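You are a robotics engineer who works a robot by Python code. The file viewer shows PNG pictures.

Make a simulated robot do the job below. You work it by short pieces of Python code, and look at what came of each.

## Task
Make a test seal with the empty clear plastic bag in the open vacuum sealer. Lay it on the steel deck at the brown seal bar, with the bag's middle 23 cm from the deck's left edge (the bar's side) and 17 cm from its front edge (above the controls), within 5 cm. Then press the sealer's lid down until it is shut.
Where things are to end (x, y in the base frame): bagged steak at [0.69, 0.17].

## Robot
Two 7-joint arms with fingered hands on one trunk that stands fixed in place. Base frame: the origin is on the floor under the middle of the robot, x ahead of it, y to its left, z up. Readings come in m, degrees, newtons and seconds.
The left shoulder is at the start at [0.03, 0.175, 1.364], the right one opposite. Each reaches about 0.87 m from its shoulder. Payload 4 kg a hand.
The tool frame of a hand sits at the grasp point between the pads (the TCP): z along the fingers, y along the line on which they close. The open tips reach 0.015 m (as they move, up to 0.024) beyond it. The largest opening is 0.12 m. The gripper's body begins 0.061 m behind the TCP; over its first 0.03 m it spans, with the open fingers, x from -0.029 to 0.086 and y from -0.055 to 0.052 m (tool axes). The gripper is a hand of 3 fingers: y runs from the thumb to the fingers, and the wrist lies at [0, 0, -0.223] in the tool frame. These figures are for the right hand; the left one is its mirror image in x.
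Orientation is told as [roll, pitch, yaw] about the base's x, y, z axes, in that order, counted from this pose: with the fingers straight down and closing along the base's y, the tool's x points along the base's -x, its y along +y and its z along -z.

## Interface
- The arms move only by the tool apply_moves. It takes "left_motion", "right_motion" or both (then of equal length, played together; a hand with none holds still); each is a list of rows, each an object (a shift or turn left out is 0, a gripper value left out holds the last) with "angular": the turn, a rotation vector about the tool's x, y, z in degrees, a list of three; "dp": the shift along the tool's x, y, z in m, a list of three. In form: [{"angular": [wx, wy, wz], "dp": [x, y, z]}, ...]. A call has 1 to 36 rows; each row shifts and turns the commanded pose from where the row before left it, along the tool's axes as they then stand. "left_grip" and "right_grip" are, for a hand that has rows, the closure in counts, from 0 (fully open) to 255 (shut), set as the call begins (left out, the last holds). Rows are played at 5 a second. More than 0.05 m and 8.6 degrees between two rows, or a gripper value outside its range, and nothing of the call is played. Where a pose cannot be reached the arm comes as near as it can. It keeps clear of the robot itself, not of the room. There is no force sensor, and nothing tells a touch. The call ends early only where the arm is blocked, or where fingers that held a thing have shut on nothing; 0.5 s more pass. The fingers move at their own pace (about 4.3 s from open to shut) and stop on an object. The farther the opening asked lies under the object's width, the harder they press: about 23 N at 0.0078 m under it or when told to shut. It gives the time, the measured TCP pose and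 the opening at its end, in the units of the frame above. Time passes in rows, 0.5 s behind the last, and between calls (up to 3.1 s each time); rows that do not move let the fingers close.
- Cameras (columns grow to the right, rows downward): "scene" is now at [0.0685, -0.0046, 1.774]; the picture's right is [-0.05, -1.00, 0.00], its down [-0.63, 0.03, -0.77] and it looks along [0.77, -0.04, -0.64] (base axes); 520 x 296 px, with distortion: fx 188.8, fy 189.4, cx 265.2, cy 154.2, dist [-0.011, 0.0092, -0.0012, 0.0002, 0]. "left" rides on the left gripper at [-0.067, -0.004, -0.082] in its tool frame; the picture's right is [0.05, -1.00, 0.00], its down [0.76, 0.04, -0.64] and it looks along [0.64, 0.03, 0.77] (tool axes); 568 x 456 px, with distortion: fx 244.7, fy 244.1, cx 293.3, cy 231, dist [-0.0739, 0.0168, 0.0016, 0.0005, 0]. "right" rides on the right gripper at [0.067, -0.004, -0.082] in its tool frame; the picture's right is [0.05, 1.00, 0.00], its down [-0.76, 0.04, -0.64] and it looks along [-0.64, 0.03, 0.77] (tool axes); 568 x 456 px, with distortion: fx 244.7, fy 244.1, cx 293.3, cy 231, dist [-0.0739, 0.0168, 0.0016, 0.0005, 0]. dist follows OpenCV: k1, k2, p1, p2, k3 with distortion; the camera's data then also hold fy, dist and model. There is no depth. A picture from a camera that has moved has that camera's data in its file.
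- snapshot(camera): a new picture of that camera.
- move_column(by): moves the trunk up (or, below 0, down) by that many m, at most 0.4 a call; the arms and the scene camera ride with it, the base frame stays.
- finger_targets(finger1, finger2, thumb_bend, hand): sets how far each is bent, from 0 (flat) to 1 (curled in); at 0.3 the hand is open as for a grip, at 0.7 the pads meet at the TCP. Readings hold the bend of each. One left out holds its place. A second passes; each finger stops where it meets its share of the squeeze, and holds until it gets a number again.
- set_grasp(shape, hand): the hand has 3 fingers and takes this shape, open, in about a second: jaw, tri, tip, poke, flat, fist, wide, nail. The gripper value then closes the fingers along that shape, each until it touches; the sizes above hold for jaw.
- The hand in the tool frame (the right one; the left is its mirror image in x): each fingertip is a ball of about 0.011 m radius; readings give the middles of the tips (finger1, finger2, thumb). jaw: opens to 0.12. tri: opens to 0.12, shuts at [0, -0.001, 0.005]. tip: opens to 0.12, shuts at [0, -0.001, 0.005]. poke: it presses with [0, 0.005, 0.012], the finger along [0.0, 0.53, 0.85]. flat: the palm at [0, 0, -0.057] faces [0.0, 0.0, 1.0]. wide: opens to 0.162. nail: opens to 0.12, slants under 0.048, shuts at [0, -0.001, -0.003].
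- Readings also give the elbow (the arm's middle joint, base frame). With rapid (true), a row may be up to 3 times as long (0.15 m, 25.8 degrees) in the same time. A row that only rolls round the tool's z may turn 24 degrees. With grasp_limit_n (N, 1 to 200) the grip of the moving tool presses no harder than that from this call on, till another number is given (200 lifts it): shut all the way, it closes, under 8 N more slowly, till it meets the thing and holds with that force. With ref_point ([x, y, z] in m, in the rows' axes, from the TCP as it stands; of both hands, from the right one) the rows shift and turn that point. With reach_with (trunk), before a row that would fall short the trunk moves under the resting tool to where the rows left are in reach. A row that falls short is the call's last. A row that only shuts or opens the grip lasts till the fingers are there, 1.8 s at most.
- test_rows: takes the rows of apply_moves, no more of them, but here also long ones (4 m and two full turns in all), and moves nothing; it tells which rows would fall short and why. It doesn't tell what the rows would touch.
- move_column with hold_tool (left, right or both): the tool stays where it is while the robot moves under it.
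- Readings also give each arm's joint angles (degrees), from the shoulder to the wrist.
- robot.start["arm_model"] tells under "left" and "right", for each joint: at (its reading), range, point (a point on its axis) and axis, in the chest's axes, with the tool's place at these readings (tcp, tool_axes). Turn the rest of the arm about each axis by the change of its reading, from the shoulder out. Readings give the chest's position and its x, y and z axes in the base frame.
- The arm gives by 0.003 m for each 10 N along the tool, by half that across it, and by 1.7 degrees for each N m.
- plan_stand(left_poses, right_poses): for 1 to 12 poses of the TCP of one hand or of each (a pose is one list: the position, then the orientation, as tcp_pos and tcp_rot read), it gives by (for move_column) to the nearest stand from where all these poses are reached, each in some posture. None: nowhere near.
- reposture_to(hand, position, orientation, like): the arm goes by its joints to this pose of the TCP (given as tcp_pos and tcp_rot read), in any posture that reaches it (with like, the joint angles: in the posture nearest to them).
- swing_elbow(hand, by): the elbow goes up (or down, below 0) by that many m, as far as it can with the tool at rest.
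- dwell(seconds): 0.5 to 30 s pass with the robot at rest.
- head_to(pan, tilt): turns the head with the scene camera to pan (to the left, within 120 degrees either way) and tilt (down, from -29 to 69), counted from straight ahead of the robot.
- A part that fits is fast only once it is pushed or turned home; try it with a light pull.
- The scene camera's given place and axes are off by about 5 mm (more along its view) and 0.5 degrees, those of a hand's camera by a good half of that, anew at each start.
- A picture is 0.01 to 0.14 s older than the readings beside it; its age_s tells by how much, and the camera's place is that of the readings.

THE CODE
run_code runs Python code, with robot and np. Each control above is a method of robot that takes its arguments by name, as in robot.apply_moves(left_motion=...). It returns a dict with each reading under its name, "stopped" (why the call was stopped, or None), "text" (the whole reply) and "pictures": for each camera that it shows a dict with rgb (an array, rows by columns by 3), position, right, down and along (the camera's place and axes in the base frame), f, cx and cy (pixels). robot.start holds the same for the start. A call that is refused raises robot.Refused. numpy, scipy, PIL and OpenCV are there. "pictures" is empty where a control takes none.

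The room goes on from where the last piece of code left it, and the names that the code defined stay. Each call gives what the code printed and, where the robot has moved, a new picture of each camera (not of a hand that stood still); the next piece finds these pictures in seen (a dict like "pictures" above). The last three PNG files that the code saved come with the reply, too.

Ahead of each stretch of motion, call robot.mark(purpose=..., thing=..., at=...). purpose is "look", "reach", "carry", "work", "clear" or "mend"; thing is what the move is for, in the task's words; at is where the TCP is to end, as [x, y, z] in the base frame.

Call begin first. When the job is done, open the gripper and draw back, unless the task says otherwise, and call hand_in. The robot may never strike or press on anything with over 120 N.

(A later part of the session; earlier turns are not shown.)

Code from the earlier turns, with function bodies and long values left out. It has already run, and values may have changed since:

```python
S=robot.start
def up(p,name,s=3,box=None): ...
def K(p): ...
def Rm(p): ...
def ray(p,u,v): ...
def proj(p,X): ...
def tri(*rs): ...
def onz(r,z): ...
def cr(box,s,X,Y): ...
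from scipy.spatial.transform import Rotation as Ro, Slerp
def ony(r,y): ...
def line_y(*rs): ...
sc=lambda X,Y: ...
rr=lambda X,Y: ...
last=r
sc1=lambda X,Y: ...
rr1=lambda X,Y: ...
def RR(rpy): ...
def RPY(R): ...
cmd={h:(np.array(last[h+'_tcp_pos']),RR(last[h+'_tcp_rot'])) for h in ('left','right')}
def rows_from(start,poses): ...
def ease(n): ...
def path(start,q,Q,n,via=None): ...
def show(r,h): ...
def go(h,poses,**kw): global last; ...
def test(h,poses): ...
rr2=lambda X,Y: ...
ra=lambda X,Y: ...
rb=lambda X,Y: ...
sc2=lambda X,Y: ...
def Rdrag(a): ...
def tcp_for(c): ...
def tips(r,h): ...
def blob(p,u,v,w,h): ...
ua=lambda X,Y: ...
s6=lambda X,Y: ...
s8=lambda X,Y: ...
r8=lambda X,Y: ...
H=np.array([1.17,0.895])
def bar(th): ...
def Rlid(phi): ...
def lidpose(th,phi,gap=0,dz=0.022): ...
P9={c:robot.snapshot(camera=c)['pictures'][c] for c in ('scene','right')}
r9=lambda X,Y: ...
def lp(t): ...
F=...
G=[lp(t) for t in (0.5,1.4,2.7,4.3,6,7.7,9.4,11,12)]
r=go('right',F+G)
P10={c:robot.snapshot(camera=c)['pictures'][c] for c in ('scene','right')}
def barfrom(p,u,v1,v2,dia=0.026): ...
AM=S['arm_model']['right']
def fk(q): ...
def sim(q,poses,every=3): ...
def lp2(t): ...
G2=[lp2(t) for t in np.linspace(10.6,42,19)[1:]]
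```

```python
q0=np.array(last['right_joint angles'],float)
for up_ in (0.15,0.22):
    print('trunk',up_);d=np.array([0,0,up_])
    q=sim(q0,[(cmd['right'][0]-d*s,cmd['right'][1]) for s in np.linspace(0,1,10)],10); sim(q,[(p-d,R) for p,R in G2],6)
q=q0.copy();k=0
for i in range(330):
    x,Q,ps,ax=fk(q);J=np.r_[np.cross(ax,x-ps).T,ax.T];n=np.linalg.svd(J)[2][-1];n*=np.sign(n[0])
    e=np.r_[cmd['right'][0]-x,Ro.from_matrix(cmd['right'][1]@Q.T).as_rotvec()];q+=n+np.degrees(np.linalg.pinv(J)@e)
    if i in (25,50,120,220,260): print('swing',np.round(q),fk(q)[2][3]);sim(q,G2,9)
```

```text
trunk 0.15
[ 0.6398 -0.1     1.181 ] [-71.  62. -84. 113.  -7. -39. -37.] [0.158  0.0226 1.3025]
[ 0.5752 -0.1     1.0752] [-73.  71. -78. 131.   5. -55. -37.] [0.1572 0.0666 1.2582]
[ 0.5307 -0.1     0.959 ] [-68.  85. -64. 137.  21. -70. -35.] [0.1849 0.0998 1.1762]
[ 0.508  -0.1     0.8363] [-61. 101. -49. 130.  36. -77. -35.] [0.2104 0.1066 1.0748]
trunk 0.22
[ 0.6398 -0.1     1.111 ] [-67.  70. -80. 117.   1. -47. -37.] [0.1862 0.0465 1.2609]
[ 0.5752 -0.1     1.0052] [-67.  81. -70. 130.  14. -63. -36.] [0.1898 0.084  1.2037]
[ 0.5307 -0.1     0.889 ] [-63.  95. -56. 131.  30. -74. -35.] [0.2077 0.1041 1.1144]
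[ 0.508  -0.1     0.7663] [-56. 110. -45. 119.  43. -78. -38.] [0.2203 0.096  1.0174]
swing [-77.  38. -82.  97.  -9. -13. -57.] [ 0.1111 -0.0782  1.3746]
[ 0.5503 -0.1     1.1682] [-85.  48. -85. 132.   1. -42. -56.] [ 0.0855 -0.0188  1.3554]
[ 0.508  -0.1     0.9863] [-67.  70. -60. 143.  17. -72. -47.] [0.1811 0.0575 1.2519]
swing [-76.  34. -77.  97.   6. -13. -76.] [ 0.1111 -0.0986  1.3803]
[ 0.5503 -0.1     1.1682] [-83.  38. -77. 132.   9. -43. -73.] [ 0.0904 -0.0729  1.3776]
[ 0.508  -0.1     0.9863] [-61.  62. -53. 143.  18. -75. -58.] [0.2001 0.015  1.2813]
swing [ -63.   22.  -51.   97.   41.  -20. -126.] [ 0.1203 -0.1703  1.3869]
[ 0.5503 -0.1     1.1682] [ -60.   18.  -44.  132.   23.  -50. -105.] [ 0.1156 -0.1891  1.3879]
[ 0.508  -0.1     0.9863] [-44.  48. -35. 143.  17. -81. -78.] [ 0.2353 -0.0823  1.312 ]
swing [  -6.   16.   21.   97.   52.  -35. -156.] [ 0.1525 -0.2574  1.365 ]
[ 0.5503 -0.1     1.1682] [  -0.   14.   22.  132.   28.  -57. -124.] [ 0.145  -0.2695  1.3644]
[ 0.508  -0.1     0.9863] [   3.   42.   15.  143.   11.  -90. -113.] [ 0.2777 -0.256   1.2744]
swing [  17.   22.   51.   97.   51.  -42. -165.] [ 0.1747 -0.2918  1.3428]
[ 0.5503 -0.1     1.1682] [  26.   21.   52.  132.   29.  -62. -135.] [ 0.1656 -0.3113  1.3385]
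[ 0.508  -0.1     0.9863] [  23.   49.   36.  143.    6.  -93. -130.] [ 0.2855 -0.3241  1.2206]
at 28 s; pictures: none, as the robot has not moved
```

```python
r=robot.swing_elbow(hand='right',by=0.02); last=r; show(r,'right'); print(r['text'][:300])
P11={c:robot.snapshot(camera=c)['pictures'][c] for c in ('scene','right')}
sim(last['right_joint angles'],G2,6); up(P11['right'],'b.png',1)
```

```text
stopped None clock 29.9
  tcp_pos [0.6344, -0.098, 1.3413]
  tcp_rot [82.1, -83.7, -81.9]
  finger_gap 0.1179
  bend [0.29, 0.3, 0.32]
  fingertips [[0.0162, 0.0709, 0.0042], [-0.015, 0.0705, 0.0053], [0.0, -0.07, 0.003]]
  joint angles [-76.2, 32.1, -74.9, 96.3, 12.9, -13.0, -85.5]
  elbow [0.1091, -0.1123, 1.384]
  chest [-0.002, 0.0007, 1.0638] cmd [ 0.6398 -0.1     1.331 ] [ 77.1963 -83.5407 -77.2749] err [-0.0054  0.002   0.0103]
clock: 29.9
left_tcp_pos: [0.3456, 0.1477, 1.3073]
left_tcp_rot: [0.0, -0.1, 0.1]
left_finger_gap: 0.1199
left_shape: jaw
left_bend: [0.3, 0.3, 0.3]
left_fingertips: [[-0.0154, 0.0716, 0.0055], [0.0149, 0.0713, 0.0047], [-0.0006, -0.0719, 0.0027]]
left_joint angles: [-25.0, 7.3, 6.2, 70.0, -19.3, 11
[ 0.5752 -0.1     1.2252] [-84.  31. -77. 122.  13. -33. -85.] [ 0.084  -0.1104  1.3886]
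[ 0.5307 -0.1     1.109 ] [-74.  38. -66. 138.  13. -55. -75.] [ 0.1216 -0.0727  1.3699]
[ 0.508  -0.1     0.9863] [-59.  59. -50. 143.  18. -76. -62.] [ 0.2077 -0.0039  1.2907]
at 30 s; pictures: scene, b.png
```

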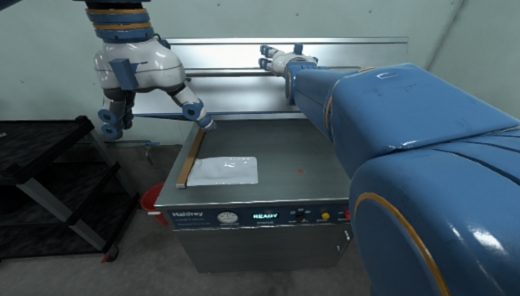

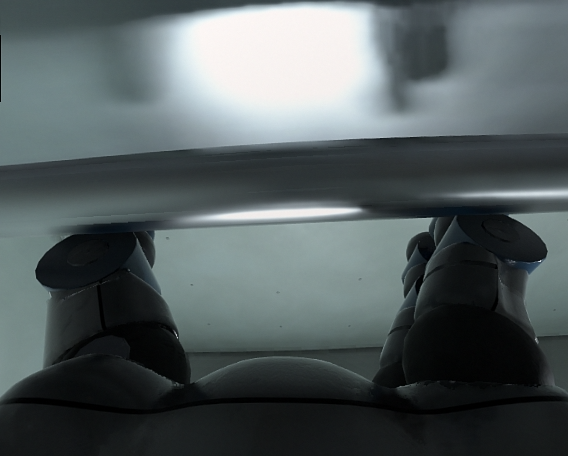

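```python
G=[lp2(10.6+(28-10.6)*s) for s in ease(11)]
r=go('right',G)
print('rot err',Ro.from_matrix(RR(r['right_tcp_rot'])@cmd['right'][1].T).as_rotvec(degrees=True),r['chest axes'][2])
P12={c:robot.snapshot(camera=c)['pictures'][c] for c in ('scene','right')}
print(bar(28))
```

```text
stopped None clock 32.6
  tcp_pos [0.5401, -0.097, 1.1545]
  tcp_rot [61.4, -82.6, -61.4]
  finger_gap 0.1178
  bend [0.31, 0.3, 0.32]
  fingertips [[0.0157, 0.0687, 0.0055], [-0.015, 0.0705, 0.0053], [0.0002, -0.0619, 0.007]]
  joint angles [-79.9, 32.7, -71.0, 134.0, 13.0, -46.7, -80.7]
  elbow [0.0993, -0.0975, 1.3843]
  chest [-0.0003, -0.0004, 1.0633] cmd [ 0.5433 -0.1     1.1492] [ 59.8532 -82.7244 -60.054 ] err [-0.0032  0.003   0.0053]
rot err [ 0.2051 -0.1115  0.1881] [-0.0014, 0.0002, 1.0]
[ 0.5257 -0.1     1.1312]
at 33 s; pictures: scene, right
```

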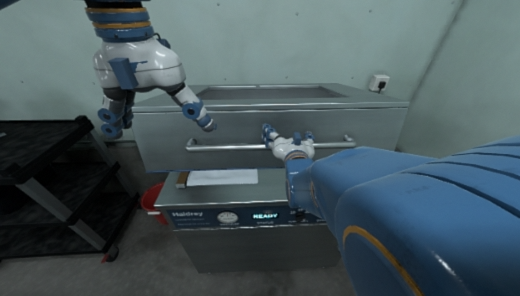

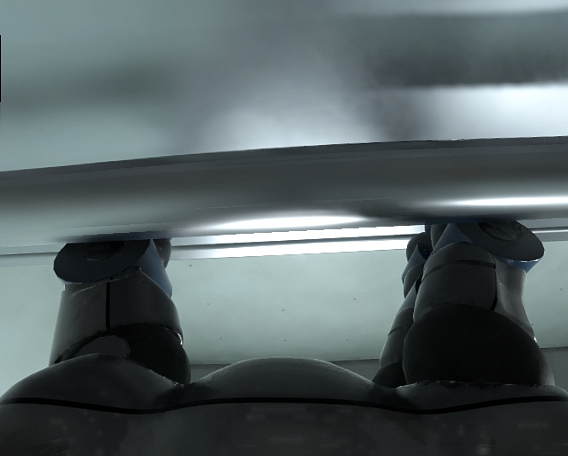

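```python
b1=barfrom(P12['right'],284,146,229);print(b1,np.linalg.norm(b1-H),48.13-np.degrees(np.arctan2((b1-H)[1],-(b1-H)[0])),b1-np.array(last['right_tcp_pos'])[[0,2]])
print('rim L',ony(ray(P12['scene'],146,171),0.38))
def lp3(t):
    p,R=lp2(t); return p+np.array([0,0,0.004])*min(1,(t-28)/11.5),R
G=[lp3(28+(39.8-28)*s) for s in ease(9)]
r=go('right',G)
print('rot err',Ro.from_matrix(RR(r['right_tcp_rot'])@cmd['right'][1].T).as_rotvec(degrees=True),r['chest axes'][2])
P13={c:robot.snapshot(camera=c)['pictures'][c] for c in ('scene','right')}
up(P13['scene'],'a.png',7,(130,100,330,250))
```

```text
[0.5255 1.1287] 0.6856077220172723 28.196275702077543 [-0.0146 -0.0258]
rim L [0.5495 0.38   1.0199]
stopped None clock 34.8
  tcp_pos [0.5082, -0.0999, 1.0219]
  tcp_rot [52.9, -82.1, -53.0]
  finger_gap 0.1186
  bend [0.3, 0.3, 0.31]
  fingertips [[0.0146, 0.0705, 0.0046], [-0.015, 0.0705, 0.0053], [-0.0006, -0.0648, 0.0057]]
  joint angles [-62.6, 51.8, -54.0, 143.5, 15.7, -71.8, -65.8]
  elbow [0.1838, -0.024, 1.3226]
  chest [-0.0002, -0.0004, 1.0633] cmd [ 0.5109 -0.1     1.0164] [ 50.6044 -81.8696 -50.8879] err [-0.0027  0.0001  0.0055]
rot err [ 0.0159 -0.394   0.1612] [-0.0013, 0.0002, 1.0]
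at 35 s; pictures: scene, right, a.png
```

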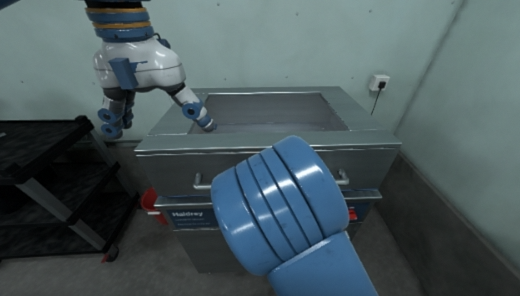

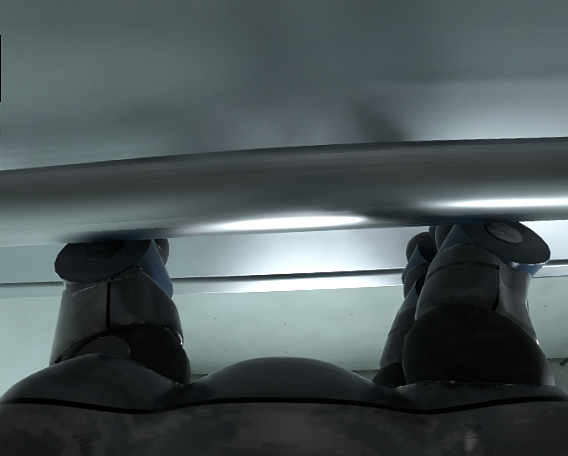

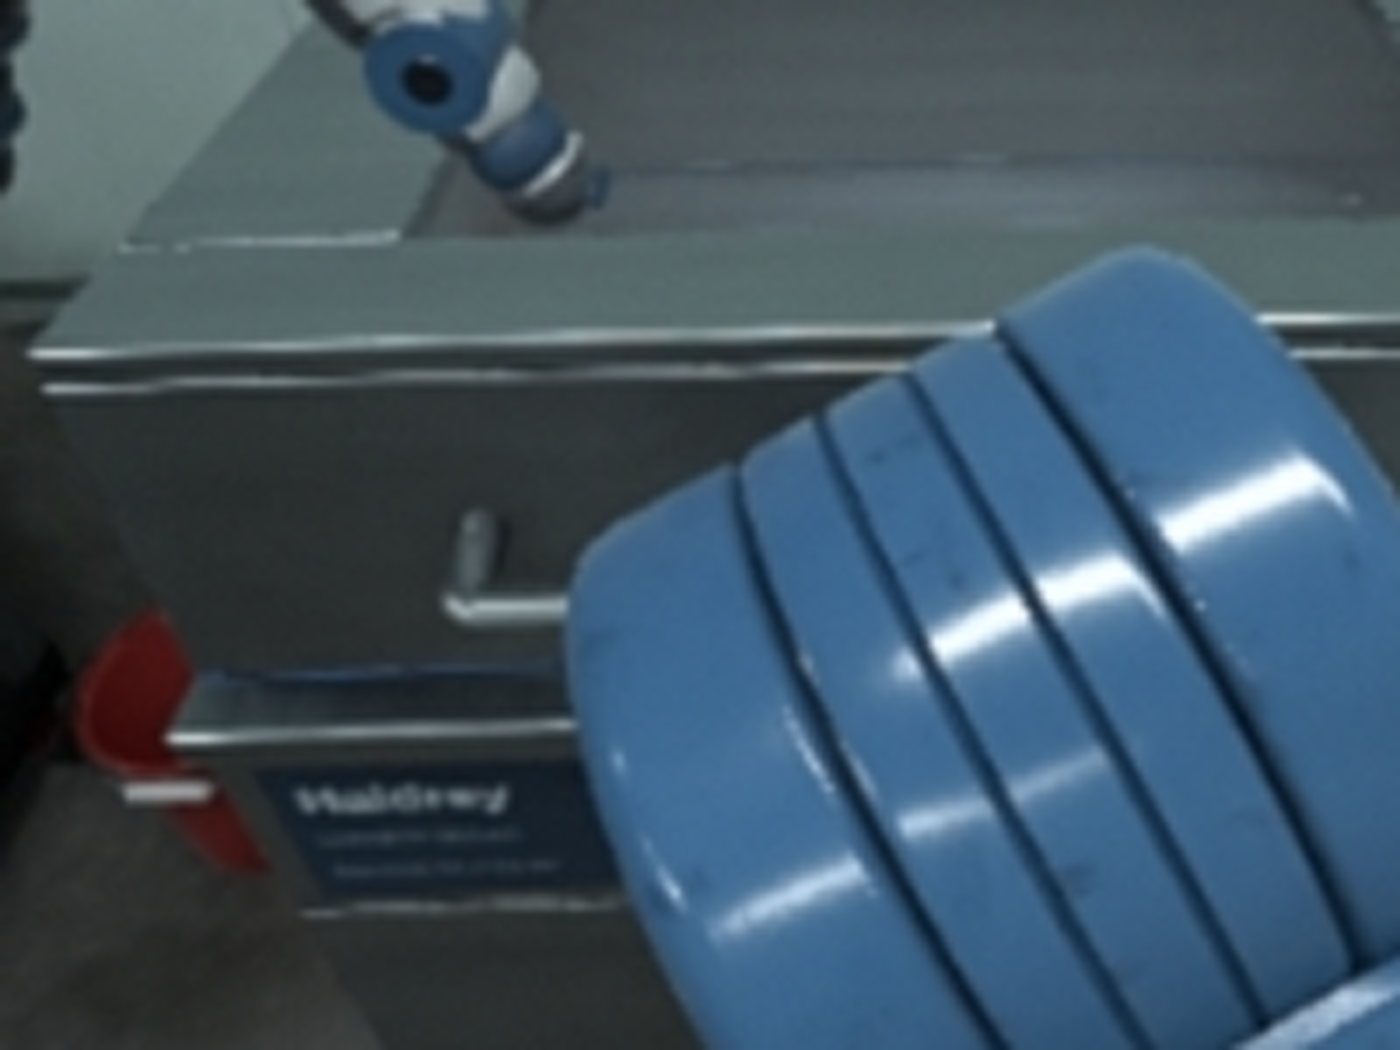

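```python
print('rim',ony(ray(P13['scene'],*cr((130,100),7,200,684)),0.385),ony(ray(P13['scene'],*cr((130,100),7,165,739)),0.403))
pl,Rl=cmd['right']
def dn(d): return (pl+np.array([-0.12*d,0,-d]),Rl)
for ds in ([0.007,0.014,0.020,0.024],[0.029],[0.033],[0.037]):
    r=go('right',[dn(d) for d in ds]); dd=ds[-1]
    e=r['right_tcp_pos'][2]-cmd['right'][0][2]; print('>>',dd,e,r['chest axes'][2])
    if e>0.008 or e<0.003 or r['stopped']: break
P14={c:robot.snapshot(camera=c)['pictures'][c] for c in ('scene','right')}
up(P14['scene'],'a.png',7,(130,100,330,250))
```

```text
rim [0.544  0.385  0.8843] [0.5231 0.403  0.8644]
stopped None clock 36.1
  tcp_pos [0.5064, -0.0989, 0.9978]
  tcp_rot [54.2, -81.9, -54.2]
  finger_gap 0.1187
  bend [0.3, 0.3, 0.31]
  fingertips [[0.0151, 0.07, 0.0048], [-0.015, 0.0705, 0.0053], [0.0001, -0.065, 0.0059]]
  joint angles [-59.4, 56.4, -51.0, 143.3, 17.2, -76.1, -63.3]
  elbow [0.2002, -0.0114, 1.3015]
  chest [0.0001, -0.0002, 1.0634] cmd [ 0.508  -0.1     0.9924] [ 50.6044 -81.8696 -50.8879] err [-0.0016  0.0011  0.0054]
>> 0.024 0.005377361807819225 [-0.001, 0.0005, 1.0]
stopped None clock 37.0
  tcp_pos [0.5083, -0.1004, 0.9967]
  tcp_rot [52.0, -82.5, -52.4]
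  finger_gap 0.1177
  bend [0.31, 0.3, 0.32]
  fingertips [[0.0137, 0.0707, 0.0053], [-0.015, 0.0705, 0.0053], [-0.001, -0.0636, 0.0061]]
  joint angles [-59.3, 57.0, -50.9, 143.0, 17.9, -76.0, -63.6]
  elbow [0.2048, -0.0088, 1.2976]
  chest [-0.0007, -0.0003, 1.0635] cmd [ 0.5074 -0.1     0.9874] [ 50.6044 -81.8696 -50.8879] err [ 0.0009 -0.0004  0.0093]
>> 0.029 0.00927736180781924 [-0.0018, 0.0003, 1.0]
at 38 s; pictures: scene, right, a.png
```

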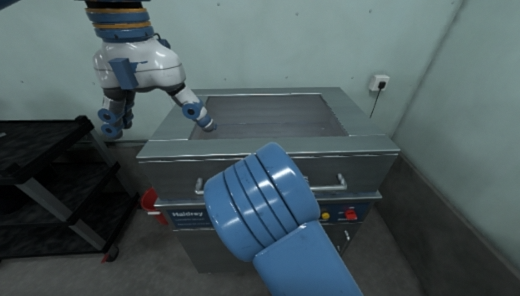

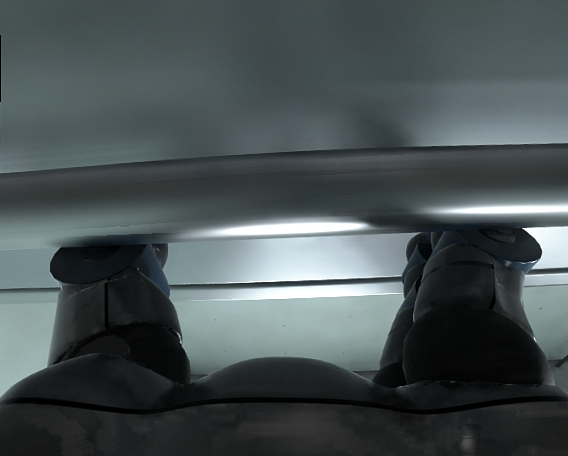

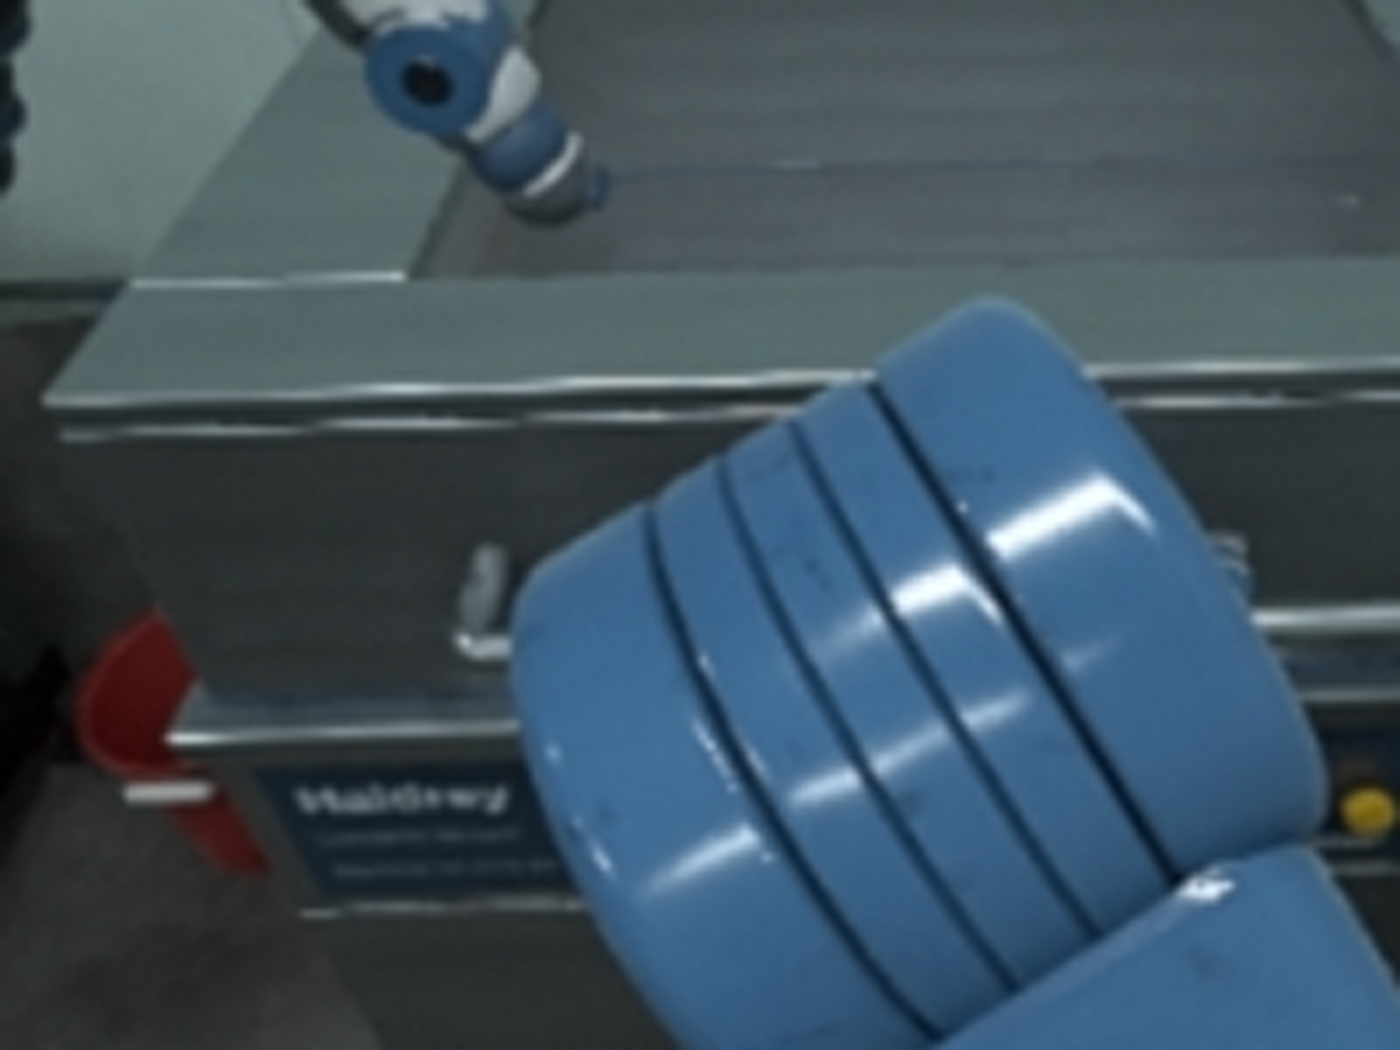

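```python
robot.mark(purpose="clear",thing="sealer's lid",at=[0.42,-0.30,1.10])
r=go('right',[dn(d) for d in (0.029,0.029,0.029,0.029,0.028,0.025,0.020,0.013,0.006)])
P15={c:robot.snapshot(camera=c)['pictures'][c] for c in ('scene',)}
up(P15['scene'],'a.png',7,(130,100,330,250))
```

```text
stopped None clock 40.6
  tcp_pos [0.5095, -0.1, 1.0091]
  tcp_rot [50.4, -82.1, -50.7]
  finger_gap 0.1196
  bend [0.31, 0.3, 0.3]
  fingertips [[0.0209, 0.0686, 0.0043], [-0.015, 0.0705, 0.0053], [0.0, -0.0707, 0.004]]
  joint angles [-61.1, 53.9, -52.7, 143.3, 16.5, -73.3, -64.9]
  elbow [0.1914, -0.0177, 1.308]
  chest [0.001, -0.0009, 1.0632] cmd [ 0.5102 -0.1     1.0104] [ 50.6044 -81.8696 -50.8879] err [-0.0007  0.     -0.0013]
at 41 s; pictures: scene, right, a.png
```

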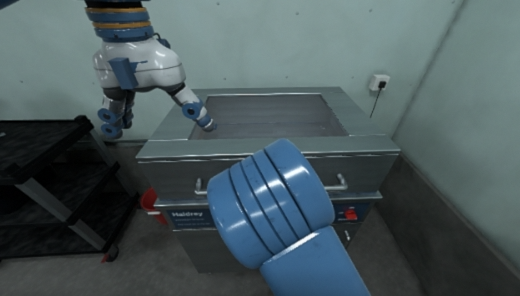

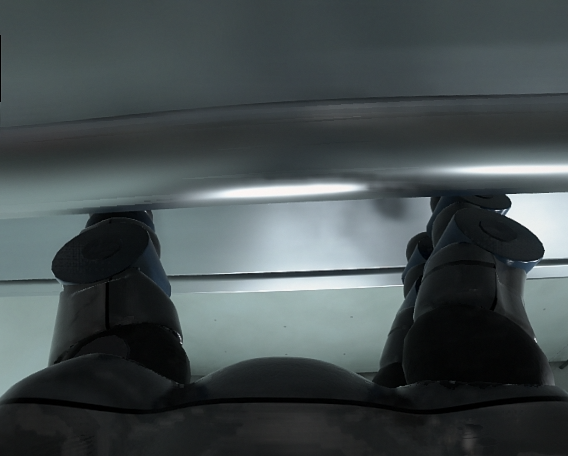

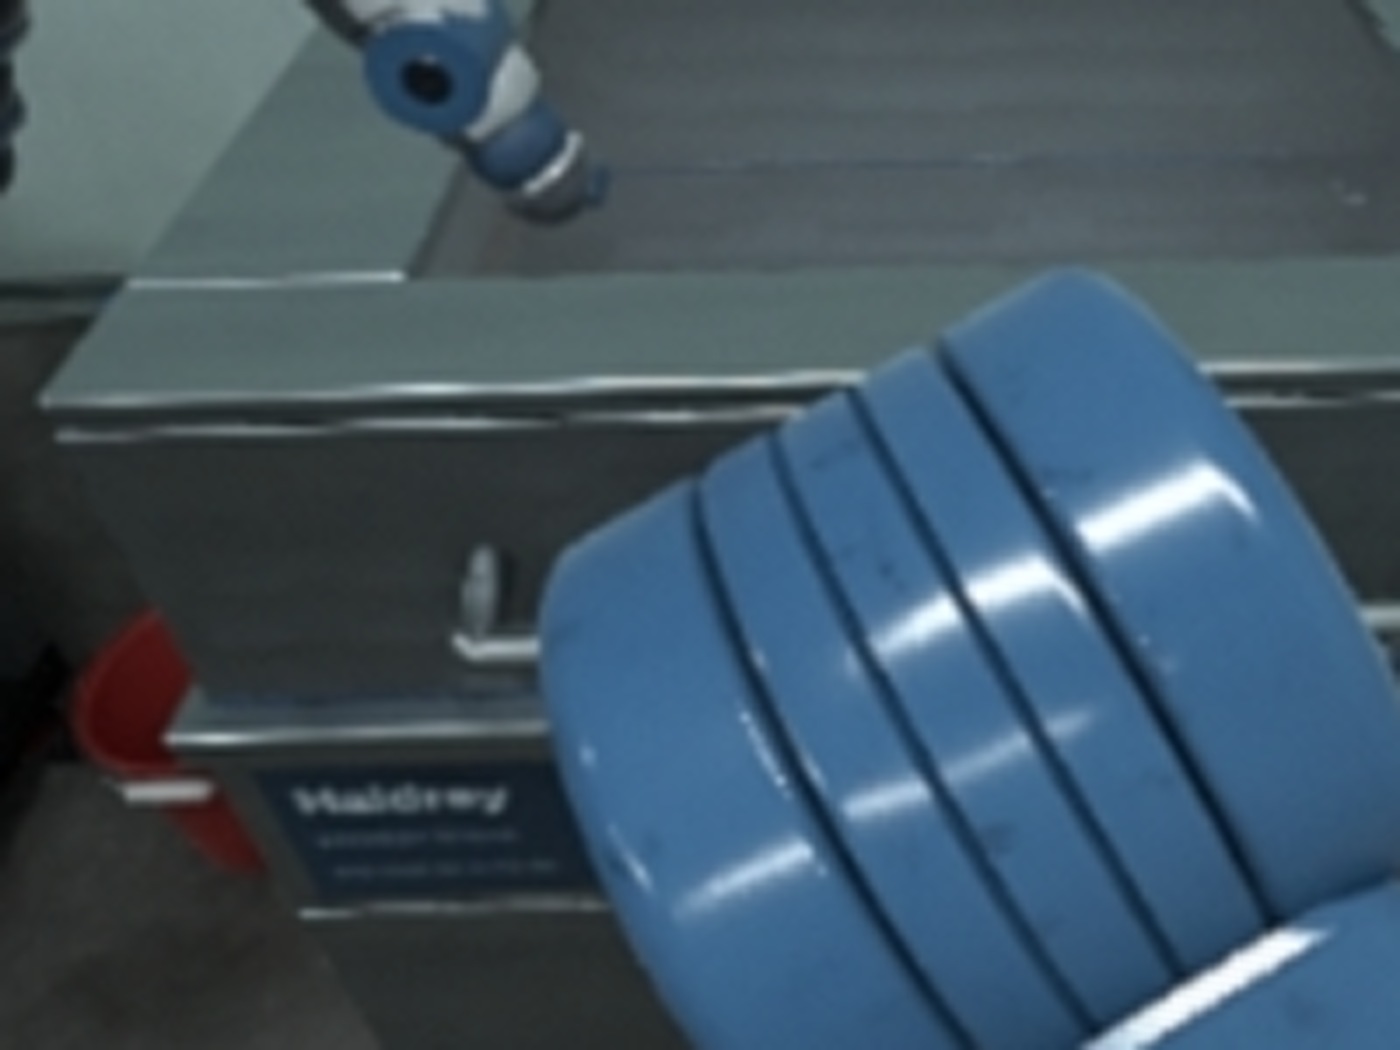

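```python
Z=path(cmd['right'],[0.39,-0.27,1.07],RR([0,-28,0]),11,via=[0.43,-0.14,1.06])
rw=rows_from(cmd['right'],Z);print(max(np.linalg.norm(x['dp']) for x in rw),max(np.linalg.norm(x['angular']) for x in rw))
q=np.array(last['right_joint angles'],float);ok=True
for ps_ in Z:
    q=sim(q,[ps_],1); ok&=all(lo+1<v<hi-1 for v,(lo,hi) in zip(q,AM['range']))
if ok:
    robot.mark(purpose="clear",thing="sealer's lid",at=[0.39,-0.27,1.07])
    r=go('right',Z)
    P16=robot.snapshot(camera='scene')['pictures']; up(P16['scene'],'a.png',5,(125,70,410,260))
```

```text
0.02782765702511593 6.3521454214013655
[ 0.5043 -0.1031  1.014 ] [-62.  51. -54. 145.  14. -70. -66.] [ 0.1812 -0.027   1.3239]
[ 0.4929 -0.11    1.021 ] [-66.  45. -58. 147.  11. -64. -69.] [ 0.1604 -0.0486  1.3458]
[ 0.4765 -0.1222  1.0305] [-71.  36. -65. 149.   7. -53. -74.] [ 0.1267 -0.0877  1.373 ]
[ 0.4612 -0.1367  1.0391] [-80.  27. -74. 149.   5. -40. -81.] [ 0.0916 -0.1304  1.3906]
[ 0.4468 -0.1533  1.0467] [-93.  21. -89. 148.   4. -27. -87.] [ 0.0583 -0.1642  1.3981]
[ 0.4335 -0.1722  1.0533] [-108.   20. -106.  146.    1.  -13.  -89.] [ 0.0308 -0.1815  1.3994]
[ 0.4211 -0.1933  1.0589] [-119.   19. -121.  143.   -3.   -1.  -90.] [ 0.0124 -0.197   1.3983]
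[ 0.4098 -0.2167  1.0636] [-127.   18. -132.  139.   -4.   11.  -93.] [ 0.0026 -0.2113  1.3964]
[ 0.3994 -0.2422  1.0673] [-130.   17. -138.  134.   -4.   22.  -98.] [ 0.0011 -0.2204  1.3951]
[ 0.393  -0.2605  1.0692] [-130.   16. -141.  131.   -5.   28. -100.] [ 0.0043 -0.2257  1.3946]
[ 0.39 -0.27  1.07] [-130.   16. -142.  129.   -5.   31. -102.] [ 0.0069 -0.2286  1.3943]
at 41 s; pictures: none, as the robot has not moved
```

```python
import itertools
tp=np.array([[0.0154,0.0695,0.0053],[-0.015,0.0705,0.0053],[0,-0.0718,0.0032]])
def retreat(x,y,z,pit,pw,n=11):
    p,R=cmd['right'];sl=Slerp([0,1],Ro.from_matrix([R,RR([0,pit,0])]));d=np.array([x,y,z])-p
    return [(p+d*np.array([t**pw,t,t]),sl(t).as_matrix()) for t in np.clip(ease(n),0,1)]
res=[]
for x,y,z,pit,pw in itertools.product((0.40,0.42),(-0.22,-0.30),(1.01,),(-22,-32),(1.3,1.7)):
    Z=retreat(x,y,z,pit,pw);q=np.array(last['right_joint angles'],float);m=99;cl=9
    for ps_ in Z:
        q=sim(q,[ps_],99);m=min(m,min(min(v-lo,hi-v) for v,(lo,hi) in zip(q,AM['range'])))
        T=ps_[0]+tp@ps_[1].T;cl=min(cl,0.538-T[:,0].max()-0.011,np.linalg.norm(T[:,[0,2]]-[0.489,0.971],axis=1).min()-0.024)
    print((x,y,z,pit,pw),round(m,1),round(cl,4),np.round(q),fk(q)[2][3])
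```

```text
(0.4, -0.22, 1.01, -22, 1.3) 1.5 0.0048 [-91.  13. -96. 132. -11.  26. -88.] [ 0.0638 -0.22    1.3947]
(0.4, -0.22, 1.01, -22, 1.7) 2.8 0.0044 [-92.  12. -96. 132. -13.  26. -86.] [ 0.0635 -0.2236  1.3942]
(0.4, -0.22, 1.01, -32, 1.3) 0.2 0.0046 [-105.   14. -111.  140.  -11.   12.  -88.] [ 0.0442 -0.2164  1.3966]
(0.4, -0.22, 1.01, -32, 1.7) 2.0 0.0044 [-105.   14. -111.  140.  -12.   12.  -87.] [ 0.0442 -0.2172  1.3965]
(0.4, -0.3, 1.01, -22, 1.3) 1.0 0.0048 [-102.    5. -118.  128.  -17.   29.  -96.] [ 0.0581 -0.2719  1.3839]
(0.4, -0.3, 1.01, -22, 1.7) 2.3 0.0044 [ -99.    5. -115.  128.  -15.   29.  -97.] [ 0.059  -0.2688  1.3847]
(0.4, -0.3, 1.01, -32, 1.3) -6.1 0.0046 [-135.    7. -153.  135.  -16.   15.  -98.] [ 0.0361 -0.2737  1.3845]
(0.4, -0.3, 1.01, -32, 1.7) -1.8 0.0044 [-131.    7. -149.  135.  -14.   15. -101.] [ 0.0371 -0.2708  1.3854]
(0.42, -0.22, 1.01, -22, 1.3) 2.0 0.0042 [-77.  13. -82. 128. -11.  27. -87.] [ 0.082  -0.2221  1.392 ]
(0.42, -0.22, 1.01, -22, 1.7) 3.1 0.0039 [-76.  12. -81. 128. -13.  27. -85.] [ 0.0817 -0.2261  1.3914]
(0.42, -0.22, 1.01, -32, 1.3) 1.1 0.0041 [-92.  13. -98. 136. -13.  12. -86.] [ 0.0628 -0.2189  1.3949]
(0.42, -0.22, 1.01, -32, 1.7) 2.5 0.0035 [-92.  13. -98. 136. -14.  12. -85.] [ 0.0627 -0.2201  1.3948]
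(0.42, -0.3, 1.01, -22, 1.3) 1.5 0.0042 [-64.   5. -79. 124. -17.  30. -95.] [ 0.0759 -0.2747  1.3809]
(0.42, -0.3, 1.01, -22, 1.7) 2.6 0.0039 [-61.   4. -75. 124. -19.  30. -93.] [ 0.0745 -0.2799  1.3794]
(0.42, -0.3, 1.01, -32, 1.3) 0.7 0.0041 [-111.    5. -128.  132.  -17.   15.  -97.] [ 0.0546 -0.276   1.3829]
(0.42, -0.3, 1.01, -32, 1.7) 2.0 0.0035 [-109.    5. -126.  132.  -15.   15.  -98.] [ 0.0551 -0.2745  1.3833]
at 41 s; pictures: none, as the robot has not moved
```

```python
Z=retreat(0.40,-0.22,1.02,-22,1.7)
robot.mark(purpose="clear",thing="sealer's lid",at=[0.40,-0.22,1.02])
r=go('right',Z)
P16=robot.snapshot(camera='scene')['pictures']; up(P16['scene'],'a.png',5,(125,70,410,260))
```

```text
stopped None clock 44.2
  tcp_pos [0.3984, -0.2189, 1.019]
  tcp_rot [0.1, -22.0, 0.1]
  finger_gap 0.1197
  bend [0.3, 0.3, 0.28]
  fingertips [[0.0147, 0.0697, 0.0046], [-0.015, 0.0705, 0.0053], [-0.0007, -0.0722, 0.0026]]
  joint angles [-97.6, 12.5, -101.9, 131.1, -11.4, 28.4, -87.0]
  elbow [0.0532, -0.2209, 1.3939]
  chest [0.0009, -0.0009, 1.0633] cmd [ 0.4  -0.22  1.02] [ -0. -22.  -0.] err [-0.0016  0.0011 -0.001 ]
at 45 s; pictures: scene, right, a.png
```

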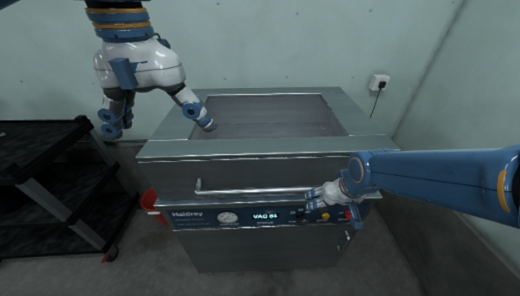

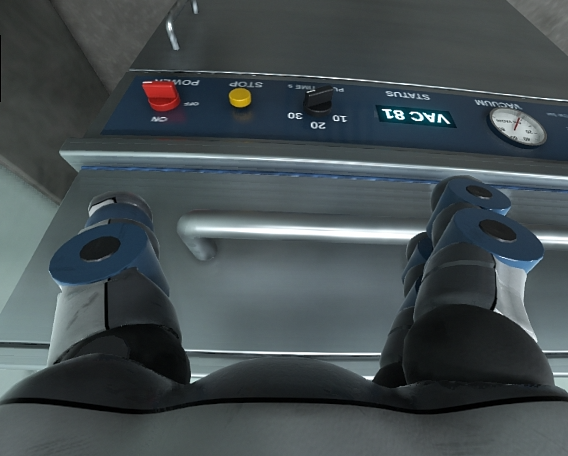

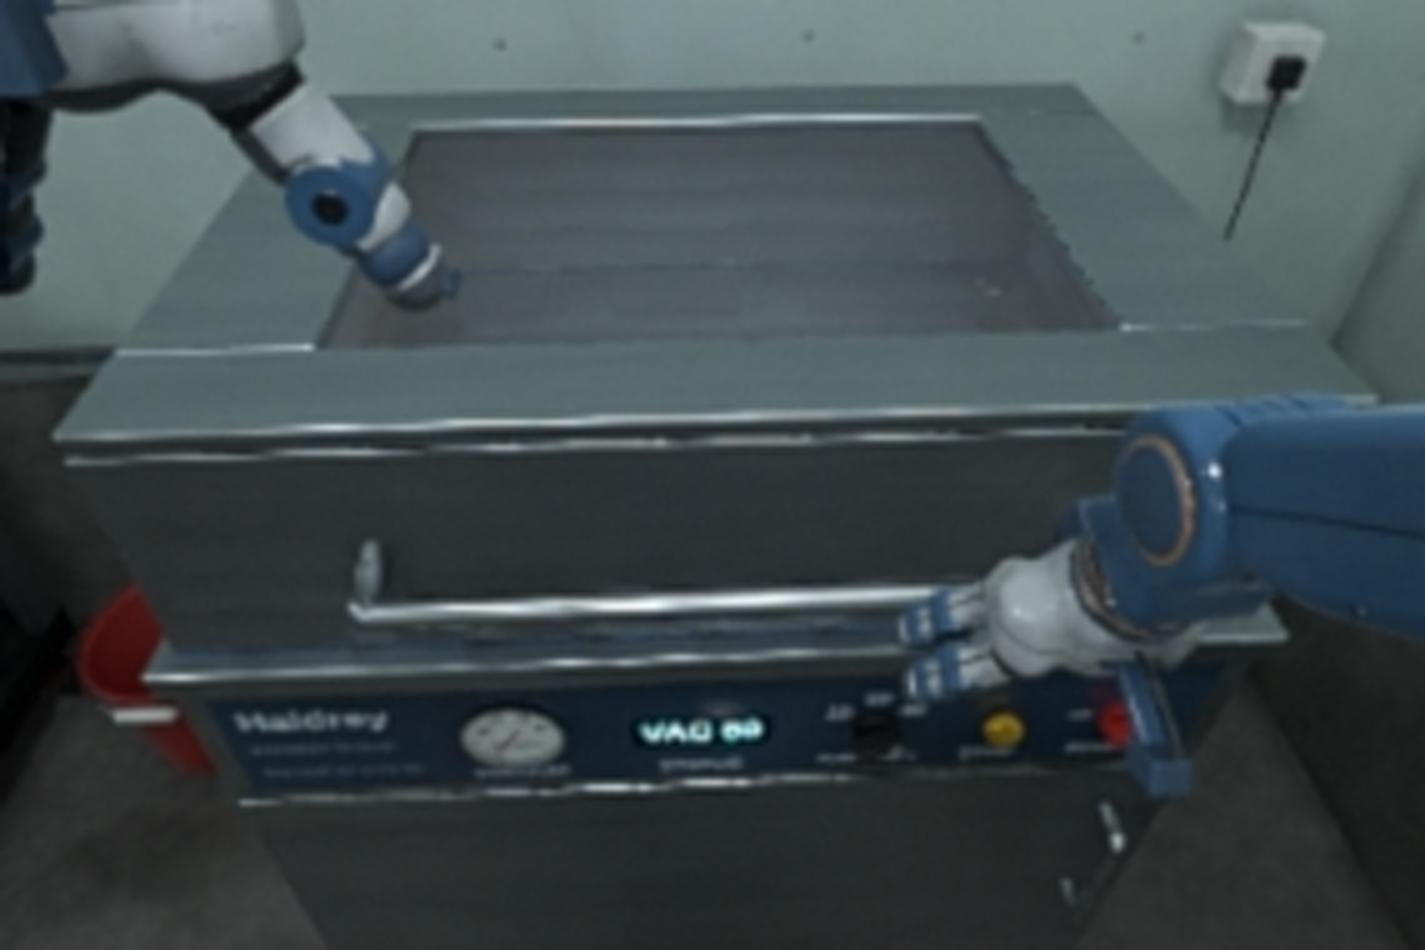

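Request:
hand_in()

```text
Handed in.
```

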